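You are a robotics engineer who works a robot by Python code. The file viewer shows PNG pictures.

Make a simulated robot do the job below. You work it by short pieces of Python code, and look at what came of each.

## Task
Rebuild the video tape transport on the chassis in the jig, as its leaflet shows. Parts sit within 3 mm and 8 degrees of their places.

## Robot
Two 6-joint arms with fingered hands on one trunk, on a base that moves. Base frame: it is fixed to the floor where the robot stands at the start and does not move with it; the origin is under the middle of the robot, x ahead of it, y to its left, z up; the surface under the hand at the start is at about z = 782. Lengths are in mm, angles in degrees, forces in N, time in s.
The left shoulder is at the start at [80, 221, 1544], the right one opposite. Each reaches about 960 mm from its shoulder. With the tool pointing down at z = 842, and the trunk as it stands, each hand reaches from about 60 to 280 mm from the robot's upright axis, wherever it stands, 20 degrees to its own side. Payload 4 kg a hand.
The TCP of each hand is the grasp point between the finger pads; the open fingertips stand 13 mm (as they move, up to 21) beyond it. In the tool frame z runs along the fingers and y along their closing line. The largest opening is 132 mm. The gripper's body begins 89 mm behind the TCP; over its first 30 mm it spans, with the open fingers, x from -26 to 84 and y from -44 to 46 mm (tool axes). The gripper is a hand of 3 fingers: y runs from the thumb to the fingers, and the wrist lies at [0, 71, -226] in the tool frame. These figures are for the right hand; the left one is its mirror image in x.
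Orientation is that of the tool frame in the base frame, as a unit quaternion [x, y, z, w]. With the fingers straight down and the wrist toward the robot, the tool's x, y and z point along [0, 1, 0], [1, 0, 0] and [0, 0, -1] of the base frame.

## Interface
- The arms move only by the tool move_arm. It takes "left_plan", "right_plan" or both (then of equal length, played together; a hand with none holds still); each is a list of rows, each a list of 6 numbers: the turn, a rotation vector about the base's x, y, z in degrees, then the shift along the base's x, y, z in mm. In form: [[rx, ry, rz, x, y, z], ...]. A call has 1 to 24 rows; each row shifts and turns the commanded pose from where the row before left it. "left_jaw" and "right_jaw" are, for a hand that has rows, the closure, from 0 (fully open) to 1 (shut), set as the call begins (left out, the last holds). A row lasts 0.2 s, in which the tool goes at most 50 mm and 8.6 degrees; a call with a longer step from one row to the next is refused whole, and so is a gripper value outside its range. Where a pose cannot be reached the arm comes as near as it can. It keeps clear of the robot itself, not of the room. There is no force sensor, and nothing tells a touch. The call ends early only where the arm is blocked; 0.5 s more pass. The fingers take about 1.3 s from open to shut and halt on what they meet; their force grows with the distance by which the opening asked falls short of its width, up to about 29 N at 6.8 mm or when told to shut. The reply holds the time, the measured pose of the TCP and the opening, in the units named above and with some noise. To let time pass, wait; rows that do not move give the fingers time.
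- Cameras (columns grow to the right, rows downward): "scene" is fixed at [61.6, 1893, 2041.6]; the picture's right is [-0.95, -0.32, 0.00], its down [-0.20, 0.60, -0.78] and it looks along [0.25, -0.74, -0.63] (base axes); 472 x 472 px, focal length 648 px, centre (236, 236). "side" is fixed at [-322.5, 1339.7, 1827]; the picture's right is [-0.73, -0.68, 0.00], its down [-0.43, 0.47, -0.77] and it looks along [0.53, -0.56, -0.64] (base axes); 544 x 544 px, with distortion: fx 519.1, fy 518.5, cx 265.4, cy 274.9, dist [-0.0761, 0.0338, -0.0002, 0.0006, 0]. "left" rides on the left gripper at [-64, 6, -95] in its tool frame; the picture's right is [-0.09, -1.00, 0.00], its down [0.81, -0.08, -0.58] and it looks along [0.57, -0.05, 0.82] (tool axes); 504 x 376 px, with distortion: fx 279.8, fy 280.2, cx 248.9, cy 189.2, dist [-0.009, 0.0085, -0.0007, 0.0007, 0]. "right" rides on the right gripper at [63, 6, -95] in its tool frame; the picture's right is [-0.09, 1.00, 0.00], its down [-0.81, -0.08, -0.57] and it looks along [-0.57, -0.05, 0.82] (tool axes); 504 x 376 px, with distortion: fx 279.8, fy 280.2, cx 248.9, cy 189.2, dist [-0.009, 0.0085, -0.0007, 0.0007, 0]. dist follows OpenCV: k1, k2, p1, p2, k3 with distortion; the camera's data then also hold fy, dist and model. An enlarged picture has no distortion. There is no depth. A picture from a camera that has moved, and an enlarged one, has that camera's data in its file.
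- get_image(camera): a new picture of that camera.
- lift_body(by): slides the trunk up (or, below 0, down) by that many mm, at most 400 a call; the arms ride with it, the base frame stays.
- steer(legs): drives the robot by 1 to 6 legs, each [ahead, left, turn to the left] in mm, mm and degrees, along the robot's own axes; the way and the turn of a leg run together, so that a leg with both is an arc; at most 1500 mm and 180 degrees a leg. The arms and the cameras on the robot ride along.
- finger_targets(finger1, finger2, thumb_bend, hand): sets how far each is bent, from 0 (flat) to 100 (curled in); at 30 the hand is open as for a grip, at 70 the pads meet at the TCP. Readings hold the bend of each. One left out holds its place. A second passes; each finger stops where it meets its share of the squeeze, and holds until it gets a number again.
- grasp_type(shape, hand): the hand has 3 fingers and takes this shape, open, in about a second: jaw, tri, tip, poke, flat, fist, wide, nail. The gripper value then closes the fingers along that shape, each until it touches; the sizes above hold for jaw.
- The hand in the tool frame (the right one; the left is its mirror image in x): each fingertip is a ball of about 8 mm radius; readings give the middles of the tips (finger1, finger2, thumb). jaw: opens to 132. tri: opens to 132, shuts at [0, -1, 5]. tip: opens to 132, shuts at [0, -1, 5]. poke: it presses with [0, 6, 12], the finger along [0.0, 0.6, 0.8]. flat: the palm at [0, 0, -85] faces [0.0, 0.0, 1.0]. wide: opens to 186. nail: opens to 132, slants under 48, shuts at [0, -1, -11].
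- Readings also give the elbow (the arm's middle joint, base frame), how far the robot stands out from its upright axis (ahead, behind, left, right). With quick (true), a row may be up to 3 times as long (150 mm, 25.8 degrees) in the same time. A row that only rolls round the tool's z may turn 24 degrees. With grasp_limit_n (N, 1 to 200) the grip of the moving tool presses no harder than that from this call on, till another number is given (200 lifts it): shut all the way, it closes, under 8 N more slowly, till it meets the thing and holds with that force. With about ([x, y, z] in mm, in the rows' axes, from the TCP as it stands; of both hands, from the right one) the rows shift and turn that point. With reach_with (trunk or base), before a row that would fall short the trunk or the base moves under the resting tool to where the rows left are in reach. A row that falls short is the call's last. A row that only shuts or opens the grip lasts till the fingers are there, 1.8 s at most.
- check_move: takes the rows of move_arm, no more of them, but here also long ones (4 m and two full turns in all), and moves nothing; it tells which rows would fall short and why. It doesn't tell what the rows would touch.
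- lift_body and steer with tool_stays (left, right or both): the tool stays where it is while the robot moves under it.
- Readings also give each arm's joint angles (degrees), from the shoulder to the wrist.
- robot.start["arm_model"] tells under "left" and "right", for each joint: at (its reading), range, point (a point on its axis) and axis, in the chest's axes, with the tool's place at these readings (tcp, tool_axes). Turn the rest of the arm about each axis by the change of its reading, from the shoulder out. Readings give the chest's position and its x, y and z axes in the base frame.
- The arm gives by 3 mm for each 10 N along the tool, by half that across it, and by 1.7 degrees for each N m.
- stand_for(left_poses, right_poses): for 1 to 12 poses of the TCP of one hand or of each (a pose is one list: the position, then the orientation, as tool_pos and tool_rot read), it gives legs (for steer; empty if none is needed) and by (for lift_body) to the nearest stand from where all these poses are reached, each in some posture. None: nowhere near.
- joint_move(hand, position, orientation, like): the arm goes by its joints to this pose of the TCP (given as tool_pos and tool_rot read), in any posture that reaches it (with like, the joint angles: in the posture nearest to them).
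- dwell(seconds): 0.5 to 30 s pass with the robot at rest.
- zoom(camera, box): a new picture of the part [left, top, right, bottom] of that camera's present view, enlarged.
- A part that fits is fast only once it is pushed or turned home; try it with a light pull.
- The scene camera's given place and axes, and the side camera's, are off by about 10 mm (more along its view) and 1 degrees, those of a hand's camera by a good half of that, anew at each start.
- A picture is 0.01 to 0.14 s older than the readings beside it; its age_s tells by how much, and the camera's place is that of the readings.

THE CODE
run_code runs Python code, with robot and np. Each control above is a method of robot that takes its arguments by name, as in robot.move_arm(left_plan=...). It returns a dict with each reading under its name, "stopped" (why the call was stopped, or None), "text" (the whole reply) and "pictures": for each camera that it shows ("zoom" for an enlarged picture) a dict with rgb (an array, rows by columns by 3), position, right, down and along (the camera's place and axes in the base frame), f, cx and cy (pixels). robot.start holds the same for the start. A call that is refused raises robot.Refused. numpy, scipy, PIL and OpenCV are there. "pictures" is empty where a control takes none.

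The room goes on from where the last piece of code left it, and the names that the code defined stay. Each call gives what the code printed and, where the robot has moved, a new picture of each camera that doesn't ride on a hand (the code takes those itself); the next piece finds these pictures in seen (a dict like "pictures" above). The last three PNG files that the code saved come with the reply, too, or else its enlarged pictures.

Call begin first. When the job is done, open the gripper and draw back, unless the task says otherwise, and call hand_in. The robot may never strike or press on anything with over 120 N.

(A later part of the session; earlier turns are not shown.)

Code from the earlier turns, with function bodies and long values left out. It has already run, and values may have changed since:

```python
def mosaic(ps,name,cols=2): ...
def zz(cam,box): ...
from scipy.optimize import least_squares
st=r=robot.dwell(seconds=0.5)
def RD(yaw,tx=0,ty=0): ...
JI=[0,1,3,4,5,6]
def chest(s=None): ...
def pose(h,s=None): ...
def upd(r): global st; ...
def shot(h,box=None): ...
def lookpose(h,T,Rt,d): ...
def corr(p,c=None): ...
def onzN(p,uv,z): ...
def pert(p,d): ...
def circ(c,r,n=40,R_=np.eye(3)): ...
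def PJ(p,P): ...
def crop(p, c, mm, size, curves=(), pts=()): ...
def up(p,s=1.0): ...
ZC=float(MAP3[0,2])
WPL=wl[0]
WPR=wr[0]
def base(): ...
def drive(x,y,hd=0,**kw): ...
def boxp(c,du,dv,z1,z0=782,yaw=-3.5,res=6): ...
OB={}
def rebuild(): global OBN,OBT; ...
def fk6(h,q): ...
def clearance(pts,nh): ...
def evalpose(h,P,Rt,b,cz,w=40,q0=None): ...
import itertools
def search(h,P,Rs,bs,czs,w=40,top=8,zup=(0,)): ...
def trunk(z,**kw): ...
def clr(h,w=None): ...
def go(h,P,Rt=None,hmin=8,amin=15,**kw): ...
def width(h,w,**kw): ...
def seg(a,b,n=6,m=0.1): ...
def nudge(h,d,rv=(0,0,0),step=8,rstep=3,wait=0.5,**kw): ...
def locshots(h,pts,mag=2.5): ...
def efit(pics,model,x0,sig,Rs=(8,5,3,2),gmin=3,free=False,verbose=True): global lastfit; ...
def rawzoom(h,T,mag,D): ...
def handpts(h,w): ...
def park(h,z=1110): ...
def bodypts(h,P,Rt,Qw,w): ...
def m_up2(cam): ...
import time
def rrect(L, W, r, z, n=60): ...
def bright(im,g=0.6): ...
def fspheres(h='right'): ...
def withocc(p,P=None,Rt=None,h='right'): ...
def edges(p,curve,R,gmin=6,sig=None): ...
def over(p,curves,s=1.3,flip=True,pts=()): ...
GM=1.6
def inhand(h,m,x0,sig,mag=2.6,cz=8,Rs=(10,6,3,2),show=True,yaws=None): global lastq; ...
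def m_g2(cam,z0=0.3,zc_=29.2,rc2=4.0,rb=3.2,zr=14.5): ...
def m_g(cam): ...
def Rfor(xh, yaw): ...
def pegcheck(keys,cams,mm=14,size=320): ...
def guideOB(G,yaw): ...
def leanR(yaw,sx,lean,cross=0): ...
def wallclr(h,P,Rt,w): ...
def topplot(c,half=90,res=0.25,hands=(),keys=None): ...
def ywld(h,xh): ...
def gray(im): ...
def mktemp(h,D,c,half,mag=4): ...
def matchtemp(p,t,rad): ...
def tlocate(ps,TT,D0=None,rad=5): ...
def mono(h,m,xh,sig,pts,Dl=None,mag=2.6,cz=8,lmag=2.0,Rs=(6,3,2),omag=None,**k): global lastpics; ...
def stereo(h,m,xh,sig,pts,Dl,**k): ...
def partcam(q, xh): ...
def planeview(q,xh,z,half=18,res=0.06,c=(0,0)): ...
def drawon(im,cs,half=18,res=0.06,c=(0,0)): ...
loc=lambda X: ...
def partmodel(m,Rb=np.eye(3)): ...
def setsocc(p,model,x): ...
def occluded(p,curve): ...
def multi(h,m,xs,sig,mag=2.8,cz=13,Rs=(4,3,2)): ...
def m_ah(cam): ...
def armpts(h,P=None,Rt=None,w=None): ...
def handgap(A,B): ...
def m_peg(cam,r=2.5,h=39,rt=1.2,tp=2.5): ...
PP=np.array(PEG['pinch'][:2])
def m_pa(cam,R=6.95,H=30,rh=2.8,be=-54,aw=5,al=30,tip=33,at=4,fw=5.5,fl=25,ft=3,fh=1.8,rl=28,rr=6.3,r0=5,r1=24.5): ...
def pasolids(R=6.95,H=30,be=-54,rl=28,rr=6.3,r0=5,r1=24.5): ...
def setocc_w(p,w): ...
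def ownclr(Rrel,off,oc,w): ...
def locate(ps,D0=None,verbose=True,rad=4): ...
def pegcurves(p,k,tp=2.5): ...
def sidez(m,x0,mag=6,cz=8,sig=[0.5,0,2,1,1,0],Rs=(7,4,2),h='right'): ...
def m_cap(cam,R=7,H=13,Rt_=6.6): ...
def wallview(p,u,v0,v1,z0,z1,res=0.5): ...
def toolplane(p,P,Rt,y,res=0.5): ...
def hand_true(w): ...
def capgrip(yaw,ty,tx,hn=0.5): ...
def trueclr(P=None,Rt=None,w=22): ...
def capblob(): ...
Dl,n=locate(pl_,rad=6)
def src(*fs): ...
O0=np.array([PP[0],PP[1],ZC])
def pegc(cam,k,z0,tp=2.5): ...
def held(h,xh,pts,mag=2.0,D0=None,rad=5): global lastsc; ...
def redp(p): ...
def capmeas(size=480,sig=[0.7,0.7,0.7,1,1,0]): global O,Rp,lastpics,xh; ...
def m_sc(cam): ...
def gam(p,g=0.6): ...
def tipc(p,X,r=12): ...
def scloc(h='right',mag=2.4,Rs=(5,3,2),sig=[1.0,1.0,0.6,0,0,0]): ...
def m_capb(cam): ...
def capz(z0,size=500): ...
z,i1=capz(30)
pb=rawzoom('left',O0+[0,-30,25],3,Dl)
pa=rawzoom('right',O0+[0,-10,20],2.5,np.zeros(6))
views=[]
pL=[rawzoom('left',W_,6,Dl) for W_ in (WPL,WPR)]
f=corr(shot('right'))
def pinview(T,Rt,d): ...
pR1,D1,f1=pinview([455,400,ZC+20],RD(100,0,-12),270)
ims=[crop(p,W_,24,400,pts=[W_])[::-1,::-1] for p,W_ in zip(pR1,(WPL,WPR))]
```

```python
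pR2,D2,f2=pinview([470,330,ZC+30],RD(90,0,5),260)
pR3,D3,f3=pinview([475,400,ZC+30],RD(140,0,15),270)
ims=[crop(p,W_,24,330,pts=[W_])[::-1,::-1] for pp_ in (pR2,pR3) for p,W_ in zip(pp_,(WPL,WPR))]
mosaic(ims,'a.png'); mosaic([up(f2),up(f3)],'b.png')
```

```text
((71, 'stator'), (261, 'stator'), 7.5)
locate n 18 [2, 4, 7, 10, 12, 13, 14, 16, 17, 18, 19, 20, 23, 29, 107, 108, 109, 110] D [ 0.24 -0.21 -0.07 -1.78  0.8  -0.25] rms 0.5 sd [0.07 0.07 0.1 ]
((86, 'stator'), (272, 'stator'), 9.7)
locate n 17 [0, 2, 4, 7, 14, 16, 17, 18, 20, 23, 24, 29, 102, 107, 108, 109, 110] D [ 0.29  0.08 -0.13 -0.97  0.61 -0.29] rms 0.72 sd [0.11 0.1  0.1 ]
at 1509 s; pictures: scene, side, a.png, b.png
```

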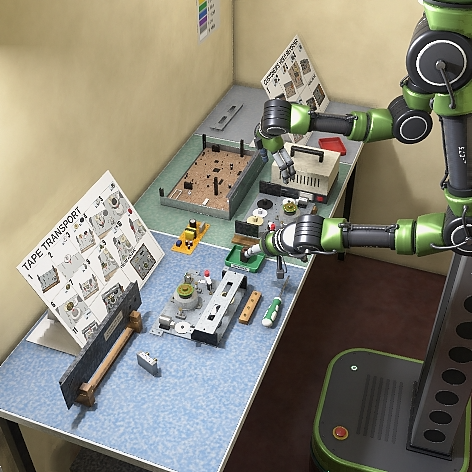

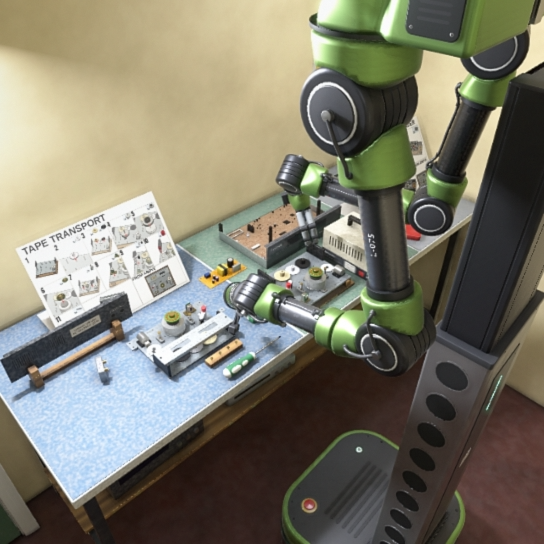

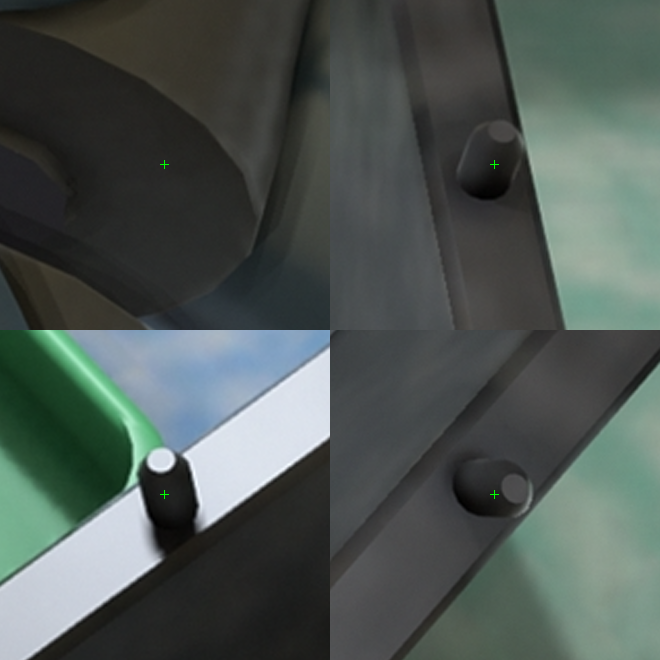

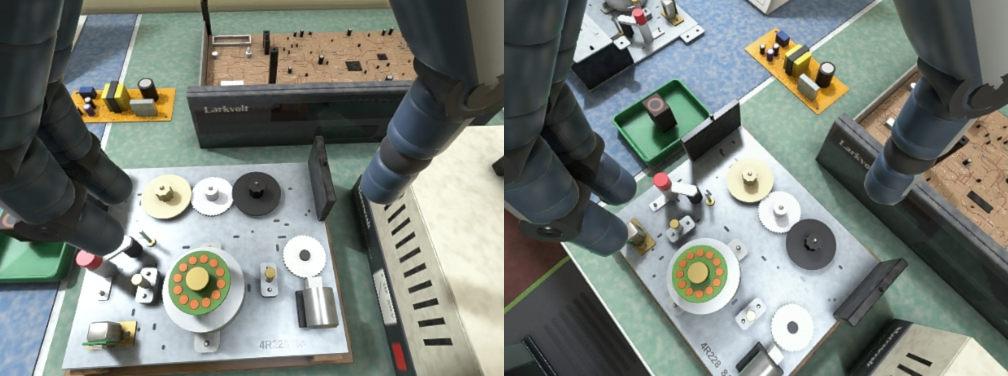

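```python
def uncrop(p,c,mm,size,xy,flip=True):
    u,v=PJ(p,c)[0]; d=np.dot(np.array(c)-p['position'],p['along']); s=size/(mm*p['f']/d)
    x,y=xy
    if flip: x,y=size-1-x,size-1-y
    return np.array([u+(x-size/2)/s,v+(y-size/2)/s])
def tri3(obs,X0):
    o=least_squares(lambda X:np.concatenate([(PJ(p,X)[0]-uv)*np.dot(X-p['position'],p['along'])/p['f'] for p,uv in obs]),X0)
    print(o.x,'res mm',o.fun); return o.x
TL=tri3([(pL[0],uncrop(pL[0],WPL,24,400,(202,131))),(pR1[0],uncrop(pR1[0],WPL,24,400,(187,134))),(pR3[0],uncrop(pR3[0],WPL,24,330,(160,130)))],WPL+[0,0,4])
TR=tri3([(pL[1],uncrop(pL[1],WPR,24,400,(196,130))),(pR2[1],uncrop(pR2[1],WPR,24,330,(171,132))),(pR3[1],uncrop(pR3[1],WPR,24,330,(183,158)))],WPR+[0,0,4])
print(np.linalg.norm(TL-TR),np.degrees(np.arctan2(*(TL-TR)[:2])),TL[2]-ZC,TR[2]-ZC)
# look at spare bridge and leaflet from the scene camera
a=zz('scene',[150,255,260,365]); b=zz('scene',[205,95,255,145]); 
mosaic([a,b],'a.png')
```

```text
[490.79 474.82 866.51] res mm [ 0.17  0.18 -0.08 -0.17  0.09 -0.05]
[477.88 260.01 866.37] res mm [-0.18 -0.1   0.13  0.12 -0.09  0.  ]
215.1982332556373 3.439563457315404 49.89282347533208 49.75809532250332
at 1509 s; pictures: a.png
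```

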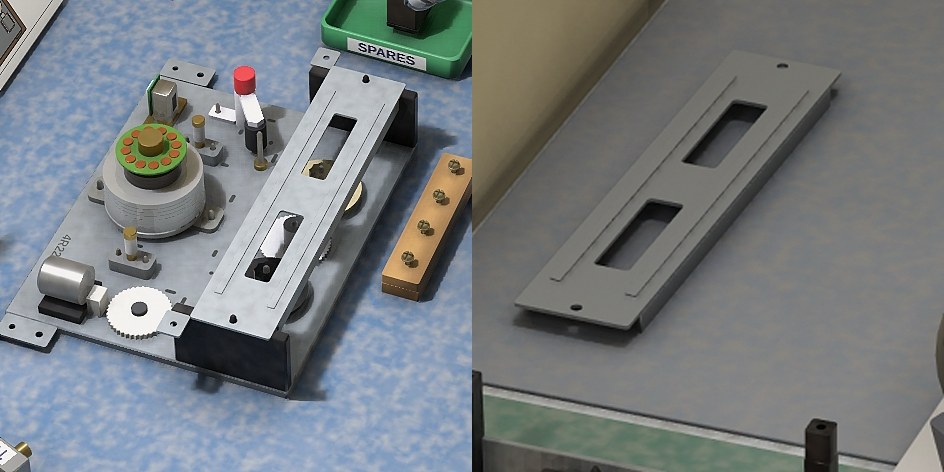

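```python
print(go('left',[360,720,1060],RD(-140,0,22)))
print(park('left'))
b=base()
print(go('right',[b[0]+430,b[1]-200,1040],RD(110,0,0)))
print(park('right'))
for k in ('leaf2','case','stab','redtray','plate','jig'):
    v=OB[k]; print(k,v.min(0),v.max(0))
BC=np.array([784,-232,797.])
Rs=[(f'{y},{tx},{ty}',RD(y,tx,ty)) for y in (175.2,-4.8) for tx in (-15,0,15) for ty in (-15,0,15)]
t0=time.time()
out=search('right',BC,Rs,[(205,y,0) for y in (-250,-150,-50,50,150,250)],[1460,1500,1540,1580],w=80,top=15,zup=(0,60))
print(time.time()-t0)
```

```text
((88, 'ref'), (271, 'tools'), 11.3)
((222, 'ref'), (399, 'tools'), 13.2)
((107, 'stator'), (289, 'stab'), 13.8)
((158, 'stab'), (306, 'stab'), 13.2)
leaf2 [ 423. -468.  782.] [ 640.  -35. 1050.]
case [552.     5.53 782.  ] [811.83 383.   873.  ]
stab [291.  56. 782.] [490. 214. 926.]
redtray [ 297.04 -202.96  782.  ] [402.96 -97.04 803.  ]
plate [312.19 241.08 782.  ] [511.81 496.92 816.61]
jig [349.11 253.8  782.  ] [526.87 480.76 862.  ]
16 -4.8,-15,0 (205, -150, 0) 1500 [-15.  31.  36.   8. -91.  18.] 24.0 (10, 'wall') (17, 'wall')
16 -4.8,-15,0 (205, -50, 0) 1540 [ -4.  37.  17.   4. -79.   8.] 15.1 (10, 'wall') (17, 'wall')
16 -4.8,-15,0 (205, 150, 0) 1500 [ 18.  33.  32.  -5. -90. -12.] 24.9 (10, 'wall') (16, 'wall')
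16 -4.8,-15,0 (205, 250, 0) 1460 [ 27.  40.  27.  -9. -91. -21.] 24.1 (10, 'wall') (16, 'wall')
13 -4.8,-15,-15 (205, -50, 0) 1500 [-11.  32.  33.  -4. -93.  23.] 21.7 (7, 'wall') (13, 'wall')
13 -4.8,-15,-15 (205, 150, 0) 1500 [ 11.  32.  33. -14. -90.   4.] 25.2 (7, 'wall') (13, 'wall')
12 -4.8,-15,15 (205, 50, 0) 1500 [ 13.  30.  36.   8. -94. -17.] 21.0 (10, 'wall') (12, 'leaf2')
12 -4.8,-15,0 (205, 50, 0) 1540 [  7.  39.  14.  -1. -78.  -2.] 12.0 (10, 'wall') (17, 'wall')
9 -4.8,-15,-15 (205, 50, 0) 1500 [  0.  29.  39. -10. -94.  13.] 20.7 (7, 'wall') (9, 'leaf2')
7 -4.8,-15,15 (205, -150, 0) 1500 [ -9.  28.  40.  17. -91.   4.] 24.0 (10, 'wall') (7, 'leaf2')
5 -4.8,-15,0 (205, 50, 0) 1500 [  7.  27.  43.  -1. -95.  -2.] 19.6 (10, 'wall') (5, 'leaf2')
4 -4.8,-15,0 (205, -50, 0) 1500 [ -4.  26.  44.   4. -95.   9.] 19.5 (10, 'wall') (4, 'leaf2')
2 -4.8,-15,15 (205, -50, 0) 1500 [  2.  26.  43.  13. -95.  -6.] 20.2 (10, 'wall') (2, 'leaf2')
0 175.2,0,-15 (205, -150, 0) 1580 [ -12.   23.   29.    2.  -11. -160.] 11.8 (0, 'wall') (10, 'leaf2')
0 175.2,0,0 (205, -150, 0) 1580 [ -19.   29.   20.  -52.  -19. -112.] 18.2 (0, 'wall') (26, 'leaf2')
6.642537593841553
at 1515 s; pictures: scene, side
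```

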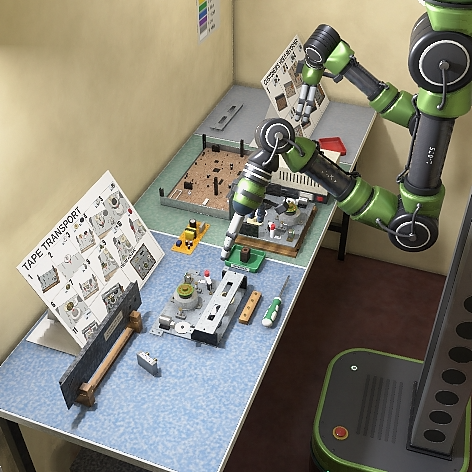

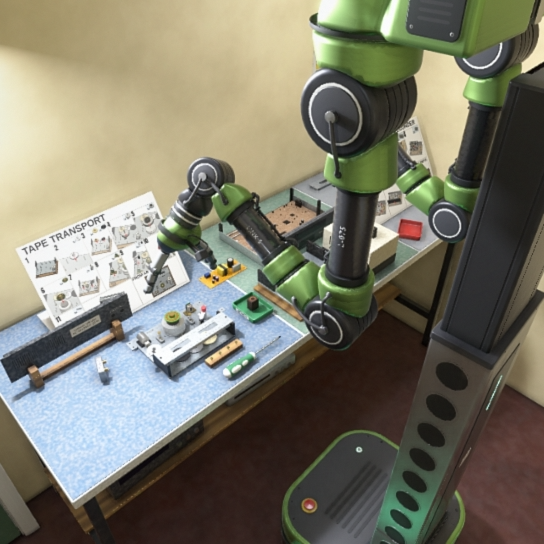

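```python
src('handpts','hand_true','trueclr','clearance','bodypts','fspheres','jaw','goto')
for w in (56,62,70,80,100,132):
    hp=handpts('right',w); 
    k=hp[:,2]>-100
    print(w,'y range',np.round((hp[k,1]-hp[k,3]).min(),1),np.round((hp[k,1]+hp[k,3]).max(),1),'all',np.round((hp[:,1]-hp[:,3]).min(),1),np.round((hp[:,1]+hp[:,3]).max(),1))
print(st['right_fingertips'],st['right_gripper_width'],[k for k in st])
```

```text
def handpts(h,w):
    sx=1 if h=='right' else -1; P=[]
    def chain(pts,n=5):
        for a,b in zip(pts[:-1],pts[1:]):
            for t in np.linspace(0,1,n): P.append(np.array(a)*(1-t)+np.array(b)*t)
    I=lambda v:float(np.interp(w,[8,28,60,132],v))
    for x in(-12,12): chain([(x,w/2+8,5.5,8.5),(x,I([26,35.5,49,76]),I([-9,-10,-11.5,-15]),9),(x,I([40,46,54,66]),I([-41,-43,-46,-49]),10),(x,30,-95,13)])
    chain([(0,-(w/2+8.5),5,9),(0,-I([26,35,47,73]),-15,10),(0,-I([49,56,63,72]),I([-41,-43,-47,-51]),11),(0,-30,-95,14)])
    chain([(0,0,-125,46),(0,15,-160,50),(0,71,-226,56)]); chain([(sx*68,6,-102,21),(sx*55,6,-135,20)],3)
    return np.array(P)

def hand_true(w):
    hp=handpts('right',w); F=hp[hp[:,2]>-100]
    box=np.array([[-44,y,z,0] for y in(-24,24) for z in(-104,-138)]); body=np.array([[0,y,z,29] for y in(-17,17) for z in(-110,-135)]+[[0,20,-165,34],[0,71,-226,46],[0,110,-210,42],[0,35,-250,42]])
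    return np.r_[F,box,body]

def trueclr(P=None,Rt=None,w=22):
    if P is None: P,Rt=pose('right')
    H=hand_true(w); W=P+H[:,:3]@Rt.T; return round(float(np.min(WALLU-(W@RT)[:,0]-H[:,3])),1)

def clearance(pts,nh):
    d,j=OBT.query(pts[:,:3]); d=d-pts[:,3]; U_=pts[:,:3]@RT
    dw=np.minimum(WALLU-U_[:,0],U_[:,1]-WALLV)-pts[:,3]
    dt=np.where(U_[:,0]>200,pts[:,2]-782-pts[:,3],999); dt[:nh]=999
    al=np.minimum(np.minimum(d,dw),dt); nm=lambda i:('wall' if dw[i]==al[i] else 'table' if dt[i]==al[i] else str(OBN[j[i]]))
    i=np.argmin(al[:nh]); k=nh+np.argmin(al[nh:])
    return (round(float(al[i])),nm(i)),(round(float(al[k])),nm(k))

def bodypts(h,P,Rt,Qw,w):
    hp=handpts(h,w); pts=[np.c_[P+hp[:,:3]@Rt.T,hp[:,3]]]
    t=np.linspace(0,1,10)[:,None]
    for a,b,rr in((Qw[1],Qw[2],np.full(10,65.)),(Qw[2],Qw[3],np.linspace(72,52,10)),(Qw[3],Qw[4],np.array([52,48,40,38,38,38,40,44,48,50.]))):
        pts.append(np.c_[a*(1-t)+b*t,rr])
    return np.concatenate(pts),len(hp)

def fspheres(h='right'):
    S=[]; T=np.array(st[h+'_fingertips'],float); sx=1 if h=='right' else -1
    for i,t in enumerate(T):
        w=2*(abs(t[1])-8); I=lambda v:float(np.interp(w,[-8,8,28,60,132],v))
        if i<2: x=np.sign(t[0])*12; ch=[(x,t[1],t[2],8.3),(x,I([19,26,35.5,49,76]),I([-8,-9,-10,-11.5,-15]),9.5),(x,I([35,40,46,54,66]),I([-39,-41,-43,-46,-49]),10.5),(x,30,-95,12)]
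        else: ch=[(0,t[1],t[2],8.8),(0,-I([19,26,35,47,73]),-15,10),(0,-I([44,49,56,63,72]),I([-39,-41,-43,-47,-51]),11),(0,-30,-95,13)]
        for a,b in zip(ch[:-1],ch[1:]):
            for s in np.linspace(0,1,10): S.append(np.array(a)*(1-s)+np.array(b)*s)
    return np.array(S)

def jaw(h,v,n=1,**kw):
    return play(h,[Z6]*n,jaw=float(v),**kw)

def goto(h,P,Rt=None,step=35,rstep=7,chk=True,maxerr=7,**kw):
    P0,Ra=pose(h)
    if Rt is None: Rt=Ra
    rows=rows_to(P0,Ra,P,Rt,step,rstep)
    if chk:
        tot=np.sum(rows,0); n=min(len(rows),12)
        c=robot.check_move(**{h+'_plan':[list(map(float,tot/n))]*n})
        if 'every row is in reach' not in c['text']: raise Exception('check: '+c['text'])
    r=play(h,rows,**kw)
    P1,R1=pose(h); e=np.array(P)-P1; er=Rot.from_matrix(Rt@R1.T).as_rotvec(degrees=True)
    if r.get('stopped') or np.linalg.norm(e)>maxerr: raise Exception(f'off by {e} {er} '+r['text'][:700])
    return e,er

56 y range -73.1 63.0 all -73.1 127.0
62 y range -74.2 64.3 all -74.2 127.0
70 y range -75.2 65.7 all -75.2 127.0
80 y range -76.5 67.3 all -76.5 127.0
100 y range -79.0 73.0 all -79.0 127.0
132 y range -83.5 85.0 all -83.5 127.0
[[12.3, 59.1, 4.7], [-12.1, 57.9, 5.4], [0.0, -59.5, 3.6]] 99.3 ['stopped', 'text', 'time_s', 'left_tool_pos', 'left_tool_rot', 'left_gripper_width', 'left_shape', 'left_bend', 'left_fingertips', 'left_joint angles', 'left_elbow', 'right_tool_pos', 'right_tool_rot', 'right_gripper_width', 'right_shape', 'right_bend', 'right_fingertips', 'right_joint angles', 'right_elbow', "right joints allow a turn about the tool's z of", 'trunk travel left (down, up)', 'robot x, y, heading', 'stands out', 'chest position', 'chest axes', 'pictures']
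at 1515 s; pictures: none, as the robot has not moved
```

```python
print(st['stands out'],st['trunk travel left (down, up)'],st['chest position'])
Rs=[(f'{y},{tx},{ty}',RD(y,tx,ty)) for y in (175.2,) for tx in (0,) for ty in (-20,-10,0,10,20)]
out=search('right',BC+[-14,0,0],Rs,[(x,y,0) for x in (205,170) for y in (-100,-50,0,50,100,150,200)],[1480,1510,1540,1565,1583],w=62,top=25,zup=(0,60))
```

```text
[452.0, 290.0, 385.0, 380.0] [-822.0, 18.0] [-30.4, 541.9, 1567.5]
10 175.2,0,10 (205, -100, 0) 1583 [ -18.   25.   26.  -55.  -27. -116.] 24.0 (16, 'wall') (10, 'leaf2')
10 175.2,0,20 (205, -100, 0) 1565 [ -22.   30.   20.  -64.  -36. -111.] 17.7 (16, 'wall') (10, 'leaf2')
7 175.2,0,20 (170, 50, 0) 1565 [  -3.   31.   16.  -69.  -22. -120.] 14.4 (16, 'wall') (7, 'leaf2')
7 175.2,0,20 (170, 100, 0) 1565 [   3.   32.   16.  -70.  -17. -123.] 13.7 (16, 'wall') (7, 'leaf2')
5 175.2,0,20 (205, 0, 0) 1583 [ -10.   25.   25.  -66.  -27. -118.] 22.7 (16, 'wall') (5, 'leaf2')
4 175.2,0,10 (170, -50, 0) 1565 [ -11.   27.   26.  -48.  -24. -129.] 24.3 (16, 'wall') (4, 'leaf2')
2 175.2,0,0 (205, -100, 0) 1583 [ -13.   20.   37.  -33.  -21. -135.] 34.5 (16, 'wall') (2, 'leaf2')
2 175.2,0,0 (170, -100, 0) 1565 [ -12.   26.   30.  -32.  -20. -136.] 28.1 (16, 'wall') (2, 'leaf2')
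2 175.2,0,10 (205, -50, 0) 1583 [ -11.   21.   34.  -47.  -25. -129.] 31.9 (16, 'wall') (2, 'leaf2')
0 175.2,0,20 (205, 50, 0) 1583 [  -3.   22.   29.  -61.  -23. -128.] 27.0 (16, 'wall') (0, 'leaf2')
0 175.2,0,20 (205, 100, 0) 1583 [   4.   23.   29.  -59.  -19. -135.] 26.7 (16, 'wall') (0, 'leaf2')
-1 175.2,0,10 (205, 0, 0) 1583 [  -5.   19.   37.  -40.  -22. -141.] 30.6 (16, 'wall') (-1, 'leaf2')
-1 175.2,0,10 (170, 0, 0) 1565 [  -4.   25.   31.  -39.  -22. -142.] 29.1 (16, 'wall') (-1, 'leaf2')
-2 175.2,0,0 (205, -50, 0) 1583 [  -6.   17.   40.  -22.  -20. -151.] 21.1 (16, 'wall') (-2, 'leaf2')
-2 175.2,0,10 (205, 50, 0) 1583 [   2.   18.   38.  -31.  -19. -155.] 16.8 (16, 'wall') (-2, 'leaf2')
-2 175.2,0,10 (170, 50, 0) 1565 [   2.   24.   32.  -31.  -19. -155.] 17.2 (16, 'wall') (-2, 'leaf2')
-3 175.2,0,-10 (205, -100, 0) 1583 [  -8.   18.   39.   -2.  -16. -162.] 10.4 (16, 'wall') (-3, 'leaf2')
-3 175.2,0,0 (170, -50, 0) 1565 [  -6.   23.   35.  -21.  -20. -152.] 19.6 (16, 'wall') (-3, 'leaf2')
-3 175.2,0,10 (205, -100, 0) 1565 [ -18.   20.   39.  -45.  -32. -128.] 36.7 (16, 'wall') (-3, 'leaf2')
-4 175.2,0,-10 (170, -100, 0) 1565 [  -7.   23.   33.   -1.  -16. -164.] 8.4 (16, 'wall') (-4, 'leaf2')
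-4 175.2,0,20 (205, -50, 0) 1565 [ -16.   22.   33.  -57.  -34. -124.] 30.9 (16, 'wall') (-4, 'leaf2')
-7 175.2,0,10 (170, -100, 0) 1540 [ -17.   25.   37.  -42.  -33. -132.] 34.8 (16, 'wall') (-7, 'leaf2')
-8 175.2,0,0 (205, -100, 0) 1565 [ -13.   16.   46.  -27.  -26. -142.] 30.2 (16, 'wall') (-8, 'leaf2')
-8 175.2,0,10 (205, -50, 0) 1565 [ -11.   17.   44.  -39.  -29. -138.] 33.9 (16, 'wall') (-8, 'leaf2')
-9 175.2,0,20 (205, 0, 0) 1565 [ -10.   19.   38.  -53.  -31. -132.] 36.3 (16, 'wall') (-9, 'leaf2')
at 1515 s; pictures: none, as the robot has not moved
```

```python
Rs=[(f'{y},{tx},{ty}',RD(y,tx,ty)) for y in (175.2,168) for tx in (0,) for ty in (0,)]
for off in (0,-12):
    print('off',off)
    out=[]
    for (nm,Rt),b,cz in itertools.product(Rs,[(x,y,hd) for x in (110,130,150,170,190) for y in (-40,0,50,100) for hd in (0,)],[1540,1565,1583]):
        r=evalpose('right',BC+[off,0,0],Rt,b,cz,62)
        if r is None or r['mg']<4: continue
        r2=evalpose('right',BC+[off,0,100],Rt,b,cz,62,r['q'])
        if r2 is None: continue
        out.append((min(r['arm'][0],r2['arm'][0],(r['q'][2]-6)*3),nm,b,cz,np.round(r['q']),r['mg'],r['hand'],r['arm'],r2['arm'],np.round(r2['q'])))
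    out.sort(key=lambda t:-t[0])
    for o in out[:8]: print(*o)
v=OB['leaf2']; top=v[v[:,2]>1040]; print(top.min(0),top.max(0))
```

```text
off 0
21 168,0,0 (190, -40, 0) 1583 [  -6.   28.   23.  -44.  -16. -123.] 20.6 (3, 'wall') (21, 'leaf2') (58, 'leaf2') [  -6.   13.   66.  -17.  -41. -153.]
21 168,0,0 (190, 50, 0) 1583 [   6.   28.   23.  -21.  -11. -155.] 16.9 (3, 'wall') (21, 'leaf2') (57, 'leaf2') [   6.   13.   66.   -6.  -39. -170.]
19 175.2,0,0 (190, -40, 0) 1583 [  -5.   27.   25.  -27.  -13. -146.] 22.6 (2, 'wall') (19, 'leaf2') (57, 'leaf2') [  -5.   12.   66.   -9.  -40. -165.]
19 168,0,0 (190, 0, 0) 1583 [  -1.   27.   25.  -34.  -15. -137.] 22.7 (3, 'wall') (19, 'leaf2') (57, 'leaf2') [  -1.   12.   66.  -13.  -40. -161.]
17 175.2,0,0 (190, 0, 0) 1583 [   1.   26.   26.  -13.  -12. -164.] 7.9 (2, 'wall') (17, 'leaf2') (57, 'leaf2') [   1.   12.   67.   -4.  -39. -173.]
16 168,0,0 (170, -40, 0) 1565 [  -5.   29.   24.  -38.  -18. -130.] 22.3 (3, 'wall') (16, 'leaf2') (54, 'leaf2') [  -5.   15.   65.  -16.  -43. -154.]
15 168,0,0 (170, 50, 0) 1565 [   6.   29.   24.  -17.  -14. -159.] 13.4 (3, 'wall') (15, 'leaf2') (54, 'leaf2') [   6.   15.   65.   -6.  -41. -170.]
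14 175.2,0,0 (170, -40, 0) 1565 [  -4.   28.   26.  -22.  -16. -152.] 20.4 (2, 'wall') (14, 'leaf2') (53, 'leaf2') [  -4.   15.   66.   -9.  -42. -166.]
off -12
18 175.2,0,0 (170, 0, 0) 1583 [   1.   32.   15.  -22.   -7. -155.] 13.1 (14, 'wall') (18, 'leaf2') (55, 'leaf2') [   1.   13.   65.   -4.  -39. -173.]
14 175.2,0,0 (150, -40, 0) 1565 [  -4.   34.   15.  -32.  -11. -142.] 13.2 (14, 'wall') (14, 'leaf2') (52, 'leaf2') [  -4.   16.   64.   -9.  -41. -166.]
14 168,0,0 (150, 0, 0) 1565 [  -1.   34.   15.  -39.  -13. -132.] 13.4 (15, 'wall') (14, 'leaf2') (52, 'leaf2') [  -1.   16.   64.  -12.  -42. -161.]
11 175.2,0,0 (150, 0, 0) 1565 [   1.   32.   18.  -15.  -11. -163.] 9.5 (14, 'wall') (11, 'leaf2') (52, 'leaf2') [   1.   16.   64.   -4.  -41. -174.]
6 168,0,0 (190, -40, 0) 1583 [  -6.   23.   32.  -36.  -19. -131.] 29.6 (15, 'wall') (6, 'leaf2') (54, 'leaf2') [  -6.   11.   69.  -17.  -42. -153.]
5 168,0,0 (190, 50, 0) 1583 [   6.   23.   32.  -15.  -15. -161.] 11.1 (15, 'wall') (5, 'leaf2') (54, 'leaf2') [   6.   11.   69.   -6.  -40. -171.]
4 175.2,0,0 (190, -40, 0) 1583 [  -5.   22.   33.  -22.  -16. -152.] 20.5 (14, 'wall') (4, 'leaf2') (54, 'leaf2') [  -5.   10.   69.   -9.  -40. -165.]
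4 168,0,0 (190, 0, 0) 1583 [  -1.   22.   33.  -28.  -18. -144.] 28.2 (15, 'wall') (4, 'leaf2') (54, 'leaf2') [  -1.   10.   69.  -12.  -41. -161.]
[ 573.06 -466.   1044.85] [ 601.    -43.83 1050.  ]
at 1515 s; pictures: none, as the robot has not moved
```

```python
def driveclr(tb,n=10):
    b=base(); out=[]
    for h in ('left','right'):
        P,Rt=pose(h); cp,cR=chest(); q=np.array(st[h+'_joint angles'])[JI]; _,_,_,Q=fk6(h,q); pts,nh=bodypts(h,P,Rt,Q@cR.T+cp,st[h+'_gripper_width'])
        res=[]
        for k in range(1,n+1):
            pp=pts.copy(); pp[:,:2]+=(np.array(tb)-b[:2])*k/n; res.append(clearance(pp,nh))
        out.append((h,min(r[0] for r in res),min(r[1] for r in res)))
    return out
width('right',70)
print(driveclr((20,0)))
drive(20,0); trunk(1583)
print(driveclr((170,-20)),st['stands out'],pose('right')[0],pose('left')[0])
```

```text
[('left', (207, 'stab'), (284, 'stab')), ('right', (108, 'wall'), (165, 'wall'))]
base [17.3  2.3  0.7] [19.2, 1.7, 1567.2]
chest [20.3, -1.7, 1581.2]
[('left', (222, 'stab'), (227, 'stab')), ('right', (81, 'leaf2'), (152, 'wall'))] [452.0, 290.0, 385.0, 377.0] [ 442.6 -297.6 1146.4] [ 441.7  302.5 1147.8]
at 1521 s; pictures: scene, side
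```

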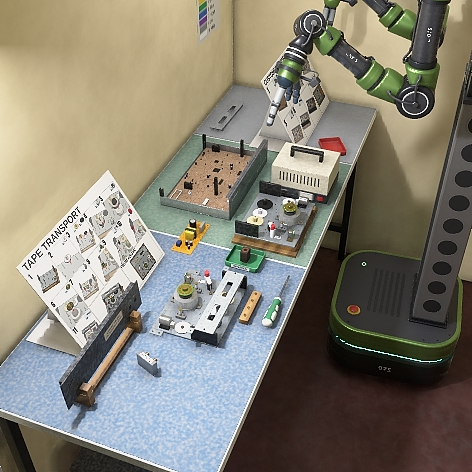

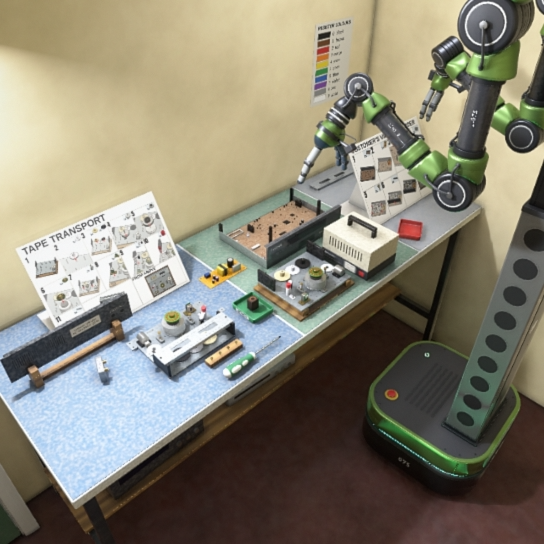

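```python
drive(172,-20)
print(go('right',[700,-290,1120],RD(110,0,0)))
print(go('right',[745,-270,1000],RD(150,0,0)))
upd(robot.dwell(seconds=0.5)); print(st['right_joint angles'],clr('right'),st['chest position'])
f=corr(shot('right')); mosaic([up(f,1.8)],'a.png',1)
```

```text
base [174.4 -23.9   0.2] [172.9, -23.5, 1580.5]
((75, 'leaf2'), (135, 'wall'), 12.4)
((44, 'wall'), (123, 'leaf2'), 18.8)
[-1.4, 7.2, 0.0, 91.8, -21.7, -64.7, -145.0] ((45, 'wall'), (127, 'leaf2')) [176.0, -24.6, 1581.3]
at 1527 s; pictures: scene, side, a.png
```

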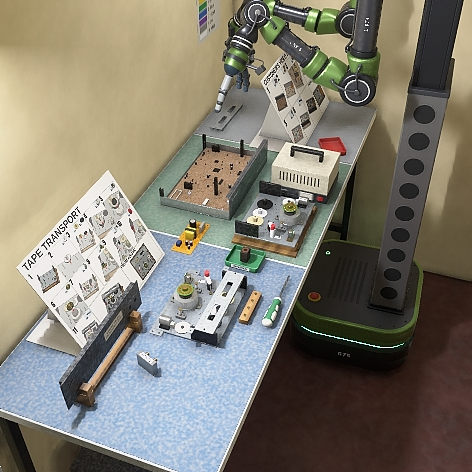

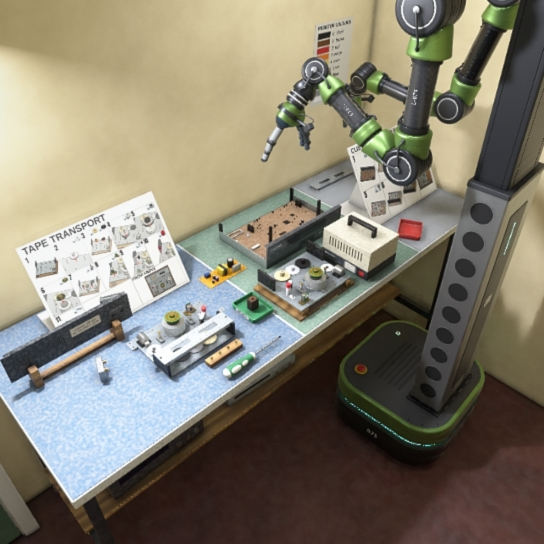

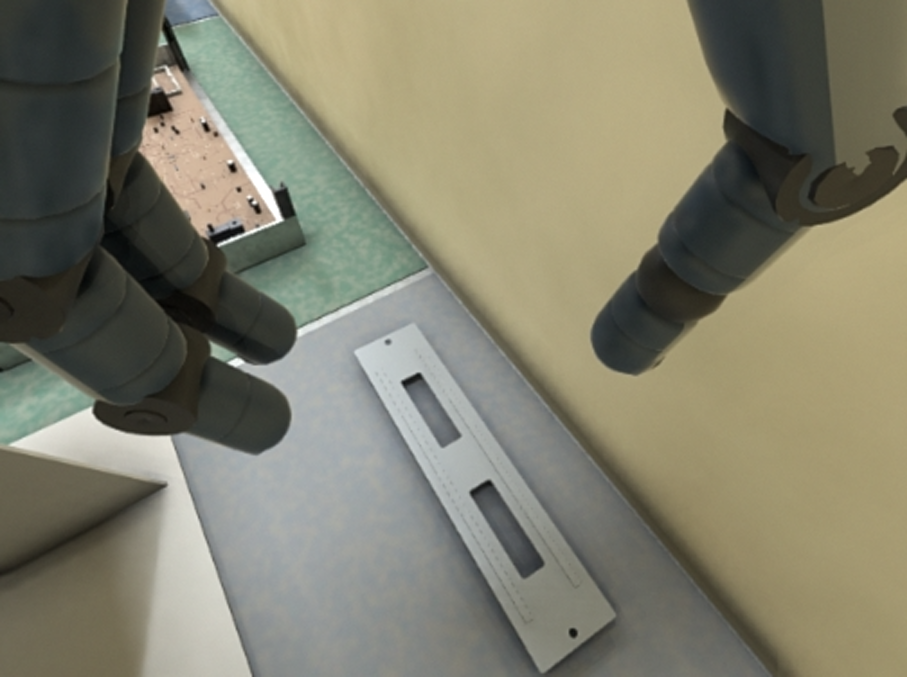

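```python
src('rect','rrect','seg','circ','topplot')
B1=[rawzoom('right',T_,m_,np.zeros(6)) for T_,m_ in (([793,-135,790],6),([787,-200,790],5),([781,-265,790],4.5),([775,-330,790],4.5))]
mosaic([up(p) for p in B1],'a.png')
```

```text
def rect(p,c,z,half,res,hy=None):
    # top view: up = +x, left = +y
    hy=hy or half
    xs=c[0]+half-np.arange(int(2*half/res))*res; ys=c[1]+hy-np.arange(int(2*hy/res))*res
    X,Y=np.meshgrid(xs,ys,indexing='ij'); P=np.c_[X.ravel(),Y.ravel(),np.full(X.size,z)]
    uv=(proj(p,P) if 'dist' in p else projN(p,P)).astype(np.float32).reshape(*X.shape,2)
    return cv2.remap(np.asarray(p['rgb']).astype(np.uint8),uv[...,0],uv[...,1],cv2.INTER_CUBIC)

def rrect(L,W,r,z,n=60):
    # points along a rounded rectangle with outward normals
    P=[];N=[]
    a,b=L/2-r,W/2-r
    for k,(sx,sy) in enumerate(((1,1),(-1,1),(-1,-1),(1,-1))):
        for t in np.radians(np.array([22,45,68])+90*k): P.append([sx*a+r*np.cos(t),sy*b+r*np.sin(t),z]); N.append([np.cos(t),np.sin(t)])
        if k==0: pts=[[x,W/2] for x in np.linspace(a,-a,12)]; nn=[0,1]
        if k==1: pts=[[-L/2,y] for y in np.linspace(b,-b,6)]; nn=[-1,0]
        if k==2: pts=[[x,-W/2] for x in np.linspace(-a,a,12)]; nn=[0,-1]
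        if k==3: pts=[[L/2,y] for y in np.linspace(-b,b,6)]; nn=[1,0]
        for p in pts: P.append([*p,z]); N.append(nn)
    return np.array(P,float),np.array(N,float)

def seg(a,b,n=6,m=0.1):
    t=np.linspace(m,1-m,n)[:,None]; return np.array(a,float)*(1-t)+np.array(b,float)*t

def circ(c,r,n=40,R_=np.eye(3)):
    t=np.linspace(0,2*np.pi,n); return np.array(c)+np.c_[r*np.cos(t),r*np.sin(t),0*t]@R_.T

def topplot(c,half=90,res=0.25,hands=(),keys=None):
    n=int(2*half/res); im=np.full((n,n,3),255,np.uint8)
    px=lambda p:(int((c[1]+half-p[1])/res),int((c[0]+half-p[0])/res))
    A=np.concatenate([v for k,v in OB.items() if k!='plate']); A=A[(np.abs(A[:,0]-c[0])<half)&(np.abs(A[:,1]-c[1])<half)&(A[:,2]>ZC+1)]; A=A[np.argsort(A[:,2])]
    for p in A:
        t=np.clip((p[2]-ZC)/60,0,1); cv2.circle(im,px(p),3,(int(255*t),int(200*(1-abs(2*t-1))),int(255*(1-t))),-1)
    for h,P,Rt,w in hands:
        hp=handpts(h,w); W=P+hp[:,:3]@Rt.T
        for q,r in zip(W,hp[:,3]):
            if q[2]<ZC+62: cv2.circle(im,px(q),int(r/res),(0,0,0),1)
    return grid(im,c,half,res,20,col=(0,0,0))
at 1527 s; pictures: a.png
```

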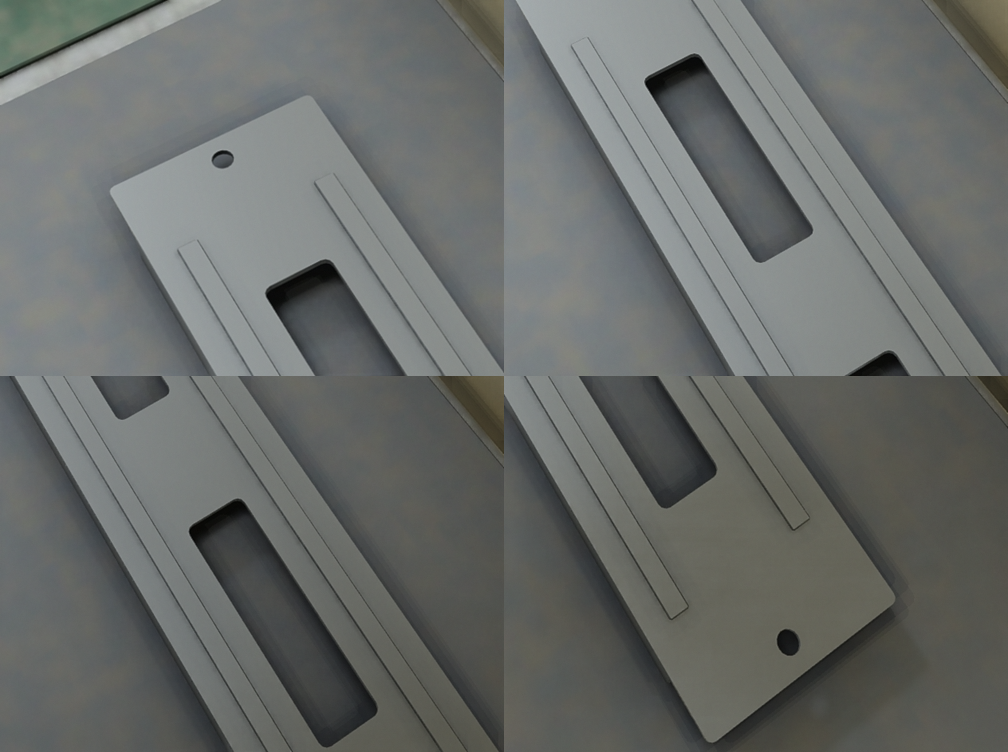

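```python
h1=onzN(B1[0],np.array([[503-222,375-158]]),790)[0]; h2=onzN(B1[3],np.array([[503-(788-504),375-(642-376)]]),790)[0]
print(h1,h2,np.linalg.norm(h1-h2))
def pix(p,x,y): return onzN(p,np.array([[503-x,375-y]]),790)[0]
c0=(h1+h2)/2; ay=(h1-h2)/np.linalg.norm(h1-h2); ax=np.array([ay[1],-ay[0],0]); yaw0=np.degrees(np.arctan2(ax[1],ax[0])); print(c0,yaw0)
loc=lambda P:np.array([(P-c0)@ax,(P-c0)@ay])
for nm,p,xy in (('corner',B1[0],(108,188)),('corner',B1[0],(310,94)),('win',B1[0],(264,289)),('win',B1[0],(331,257)),('rib',B1[0],(179,247)),('rib',B1[0],(198,238)),('win',B1[1],(758-504,265)),('win',B1[1],(815-504,233))): print(nm,loc(pix(p,*xy)))
print(go('right',[765,-240,920],RD(168,0,0))); upd(robot.dwell(seconds=0.5)); print(st['right_joint angles'],clr('right'))
B2=[rawzoom('right',T_,m_,np.zeros(6)) for T_,m_ in (([793,-145,790],4),([787,-200,790],3),([781,-265,790],2.8))]
f=corr(shot('right')); mosaic([up(p) for p in B2+[f]],'a.png')
```

```text
[ 791.88 -124.6   790.  ] [ 773.29 -342.02  790.  ] 218.2130356284699
[ 782.58 -233.31  790.  ] -4.888385613330846
corner [-25.02 114.97]
corner [ 25.18 114.56]
win [-7.5  74.42]
win [ 8.37 73.97]
rib [-18.31  93.12]
rib [-13.82  93.05]
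win [-7.82 16.  ]
win [ 7.67 15.91]
((20, 'wall'), (68, 'leaf2'), 12.8)
[-2.6, 10.6, 0.0, 73.4, -12.7, -45.6, -160.0] ((17, 'wall'), (68, 'leaf2'))
at 1529 s; pictures: scene, side, a.png
```

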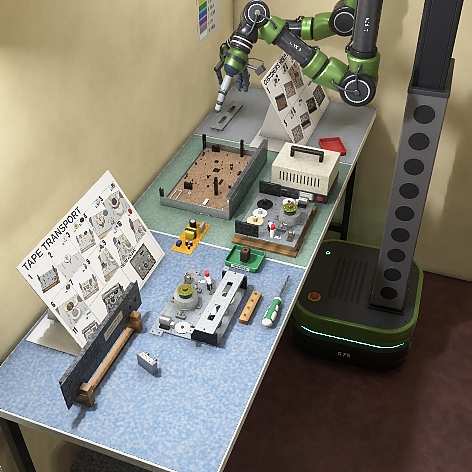

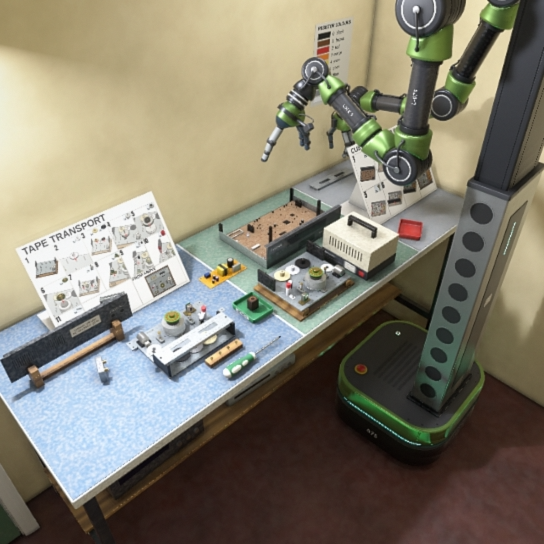

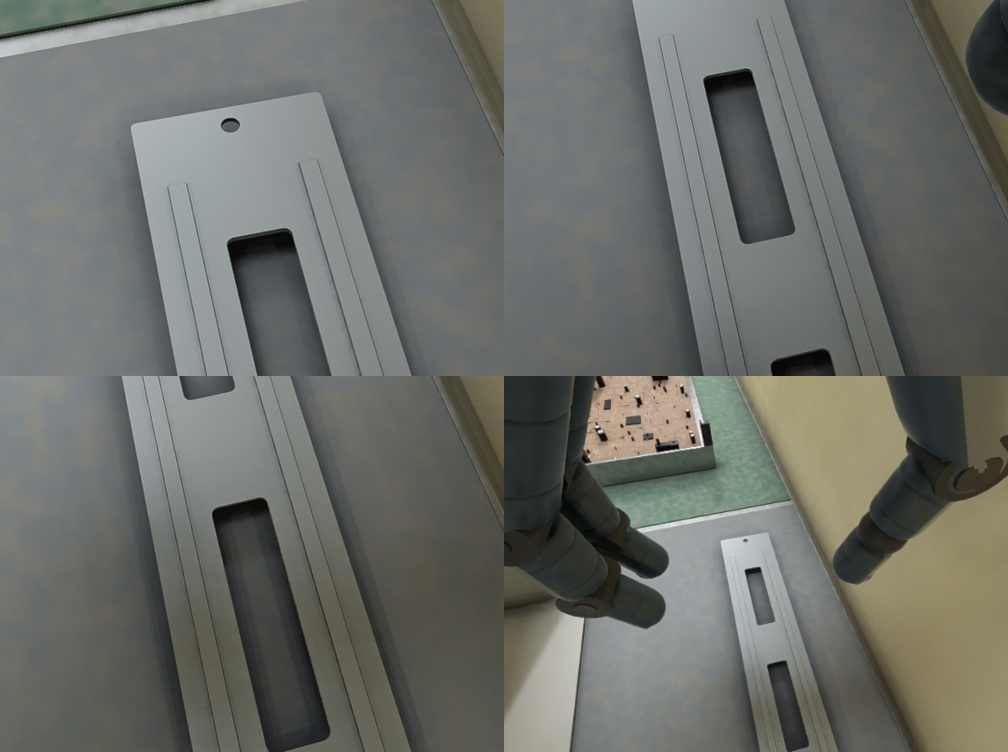

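```python
HP=107.55
def m_br(cam,W=24.7,L=113.3,ww=7.8,w0=15.6,w1=73.0,rh=2.45):
    cs=[]
    for s in(-1,1):
        cs+=[seg([s*W,-L+3,0],[s*W,L-3,0],60,0),seg([-W+3,s*L,0],[W-3,s*L,0],14,0),circ([0,s*HP,0],rh,14)]
        for t in(-1,1): cs.append(seg([t*ww,s*(w0+3),0],[t*ww,s*(w1-3),0],16,0))
        cs+=[seg([-ww+2.5,s*w0,0],[ww-2.5,s*w0,0],8,0),seg([-ww+2.5,s*w1,0],[ww-2.5,s*w1,0],8,0)]
    return cs
fbr=partmodel(m_br)
cam1=B1[0]['position']; k=215.1/218.213; c1=cam1+(c0-cam1)*k; print(c1)
x0=np.r_[c1,0,0,yaw0,24.7,113.3,7.8,15.6,73,2.45]
xb,_=efit(B1,fbr,x0,[1,1,2,0.3,0.3,0.5,.5,.5,.5,.5,.5,.3],Rs=(8,5,3,2),gmin=GM); print(xb)
xb2,_=efit(B2,fbr,xb,[2,2,2,0.3,0.3,0.5,0,0,0,0,0,0],Rs=(14,8,5,3,2),gmin=GM); print(xb2)
mosaic([over(p,fbr(xb,p),s=1) for p in (B1[0],B1[3])]+[over(p,fbr(xb2,p),s=1) for p in (B2[0],B2[2])],'a.png')
```

```text
[ 781.55 -234.64  794.39]
fit [ 781.66 -234.67  793.57    0.24   -0.05   -4.82   24.97  113.58    7.88   16.13   73.63    2.34] inl 360 / 1088 med 0.09 sd [0.03 0.03 0.11 0.05 0.17 0.01]
[ 781.66 -234.67  793.57    0.24   -0.05   -4.82   24.97  113.58    7.88   16.13   73.63    2.34]
fit [ 784.05 -233.65  792.39    0.23   -0.02   -4.83   24.97  113.58    7.88   16.13   73.63    2.34] inl 297 / 816 med 0.06 sd [0.02 0.03 0.11 0.05 0.15 0.01]
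[ 784.05 -233.65  792.39    0.23   -0.02   -4.83   24.97  113.58    7.88   16.13   73.63    2.34]
at 1529 s; pictures: a.png
```

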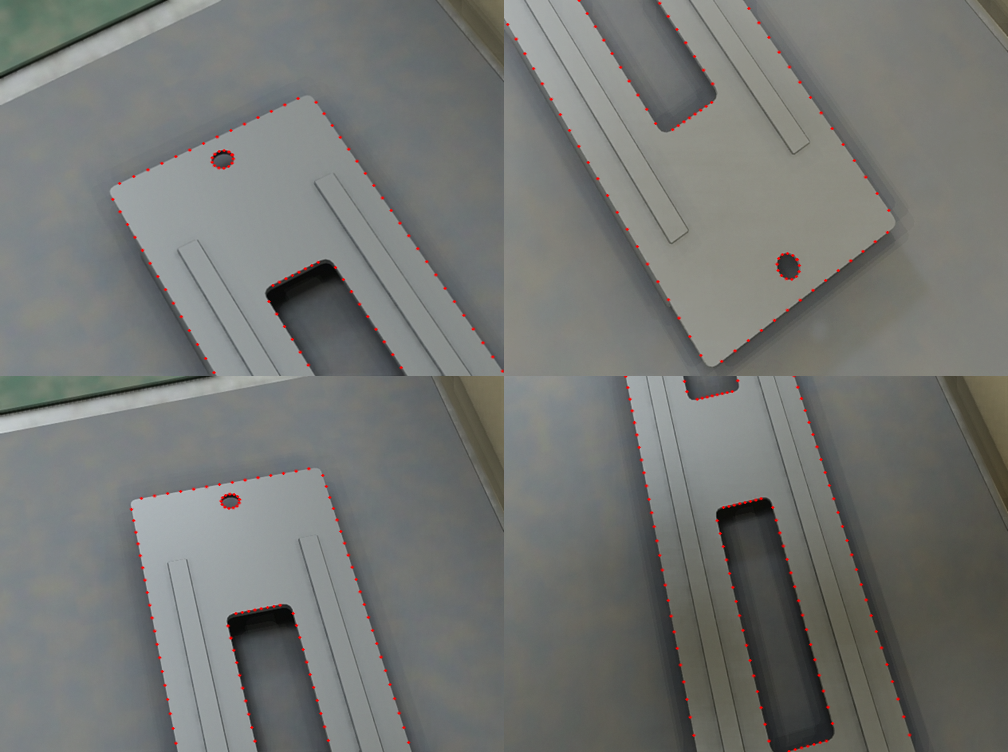

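```python
m_br.__defaults__=tuple(xb[6:]); xbr=xb2[:6].copy()
T=np.array([784,-200,795.]); b=base(); cz=st['chest position'][2]; out=[]
for yw in (-175,-165,-155,-145):
    for tx in (-10,0,10):
        for ty in (10,20,30):
            for d in (330,380,430):
                Rl=RD(yw,tx,ty); P=lookpose('left',T,Rl,d); r=evalpose('left',P,Rl,b,cz,100,np.array(st['left_joint angles'])[JI])
                if r and r['mg']>5: out.append((min(r['hand'][0],r['arm'][0],r['mg']*4),yw,tx,ty,d,np.round(P),np.round(r['q']),r['mg'],r['hand'],r['arm']))
out.sort(key=lambda t:-t[0]-t[3]-0.0*t[4])
for o in out[:14]: print(*o)
```

```text
82 -165 0 20 430 [702.  46. 975.] [ -15.   -1.   94.   -7.  -50. -141.] 31.4 (82, 'leaf2') (151, 'leaf2')
61.2 -165 -10 30 430 [718.  78. 928.] [  -3.    4.   79.   17.  -46. -157.] 15.3 (63, 'case') (181, 'wall')
68 -165 -10 20 430 [733.  54. 975.] [ -10.    8.   85.    2.  -58. -146.] 25.6 (68, 'wall') (151, 'wall')
67 -165 0 20 380 [715.   7. 946.] [ -20.    3.   85.  -12.  -45. -133.] 39.2 (67, 'case') (105, 'leaf2')
67 -155 -10 20 430 [689.  41. 975.] [ -15.    1.   94.   -8.  -60. -129.] 42.6 (67, 'leaf2') (155, 'leaf2')
53 -155 -10 30 430 [670.  62. 928.] [  -8.   -5.   89.    3.  -44. -135.] 36.8 (53, 'case') (161, 'leaf2')
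62 -165 10 20 430 [672.  37. 970.] [ -21.  -10.   99.  -21.  -40. -128.] 43.6 (62, 'leaf2') (131, 'leaf2')
61 -175 10 20 380 [726.  13. 942.] [ -18.    0.   84.   -6.  -32. -148.] 23.9 (61, 'case') (104, 'leaf2')
59 -155 -10 20 380 [704.   3. 946.] [ -20.    5.   84.  -12.  -56. -123.] 49.0 (59, 'case') (111, 'leaf2')
57 -165 -10 20 380 [741.  14. 946.] [ -15.   11.   76.   -2.  -52. -140.] 31.5 (57, 'case') (139, 'leaf2')
46 -165 0 30 430 [695.  72. 928.] [  -6.   -4.   86.   13.  -35. -156.] 16.2 (46, 'case') (169, 'leaf2')
54.8 -175 10 20 430 [715.  53. 970.] [ -12.   -3.   93.    3.  -37. -158.] 13.7 (81, 'case') (152, 'leaf2')
64 -165 0 10 330 [734. -55. 946.] [ -30.   14.   73.  -26.  -54. -122.] 50.1 (64, 'wall') (78, 'leaf2')
64 -155 -10 10 330 [734. -55. 946.] [ -28.   18.   68.  -21.  -62. -117.] 52.9 (64, 'wall') (98, 'leaf2')
at 1529 s; pictures: none, as the robot has not moved
```

```python
Rl=RD(-165,0,20); Pl=lookpose('left',T,Rl,430)
print(handgap(armpts('left',Pl,Rl),armpts('right')))
print(go('left',[650,150,1070],RD(-140,0,15)))
print(go('left',Pl,Rl)); upd(robot.dwell(seconds=0.5))
Z=np.zeros(6)
fl_=corr(shot('left')); e1=rawzoom('left',[793,-125,789],6,Z); e2=rawzoom('left',[784,-234,792],4,Z)
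xl,_=efit([e1,e2],fbr,xbr,[2,2,2,0.3,0.3,0.5],Rs=(20,12,8,5,3,2),gmin=GM); print(xl)
mosaic([up(fl_),up(e1),over(e1,fbr(xl,e1),s=1),over(e2,fbr(xl,e2),s=1)],'a.png')
```

```text
215
((129, 'leaf2'), (225, 'stab'), 16.7)
((74, 'leaf2'), (151, 'leaf2'), 29.6)
fit [ 781.64 -231.49  793.68   -0.04    0.08   -5.16] inl 290 / 544 med 0.1 sd [0.1  0.32 0.24 0.06 0.1  0.03]
[ 781.64 -231.49  793.68   -0.04    0.08   -5.16]
at 1533 s; pictures: scene, side, a.png
```

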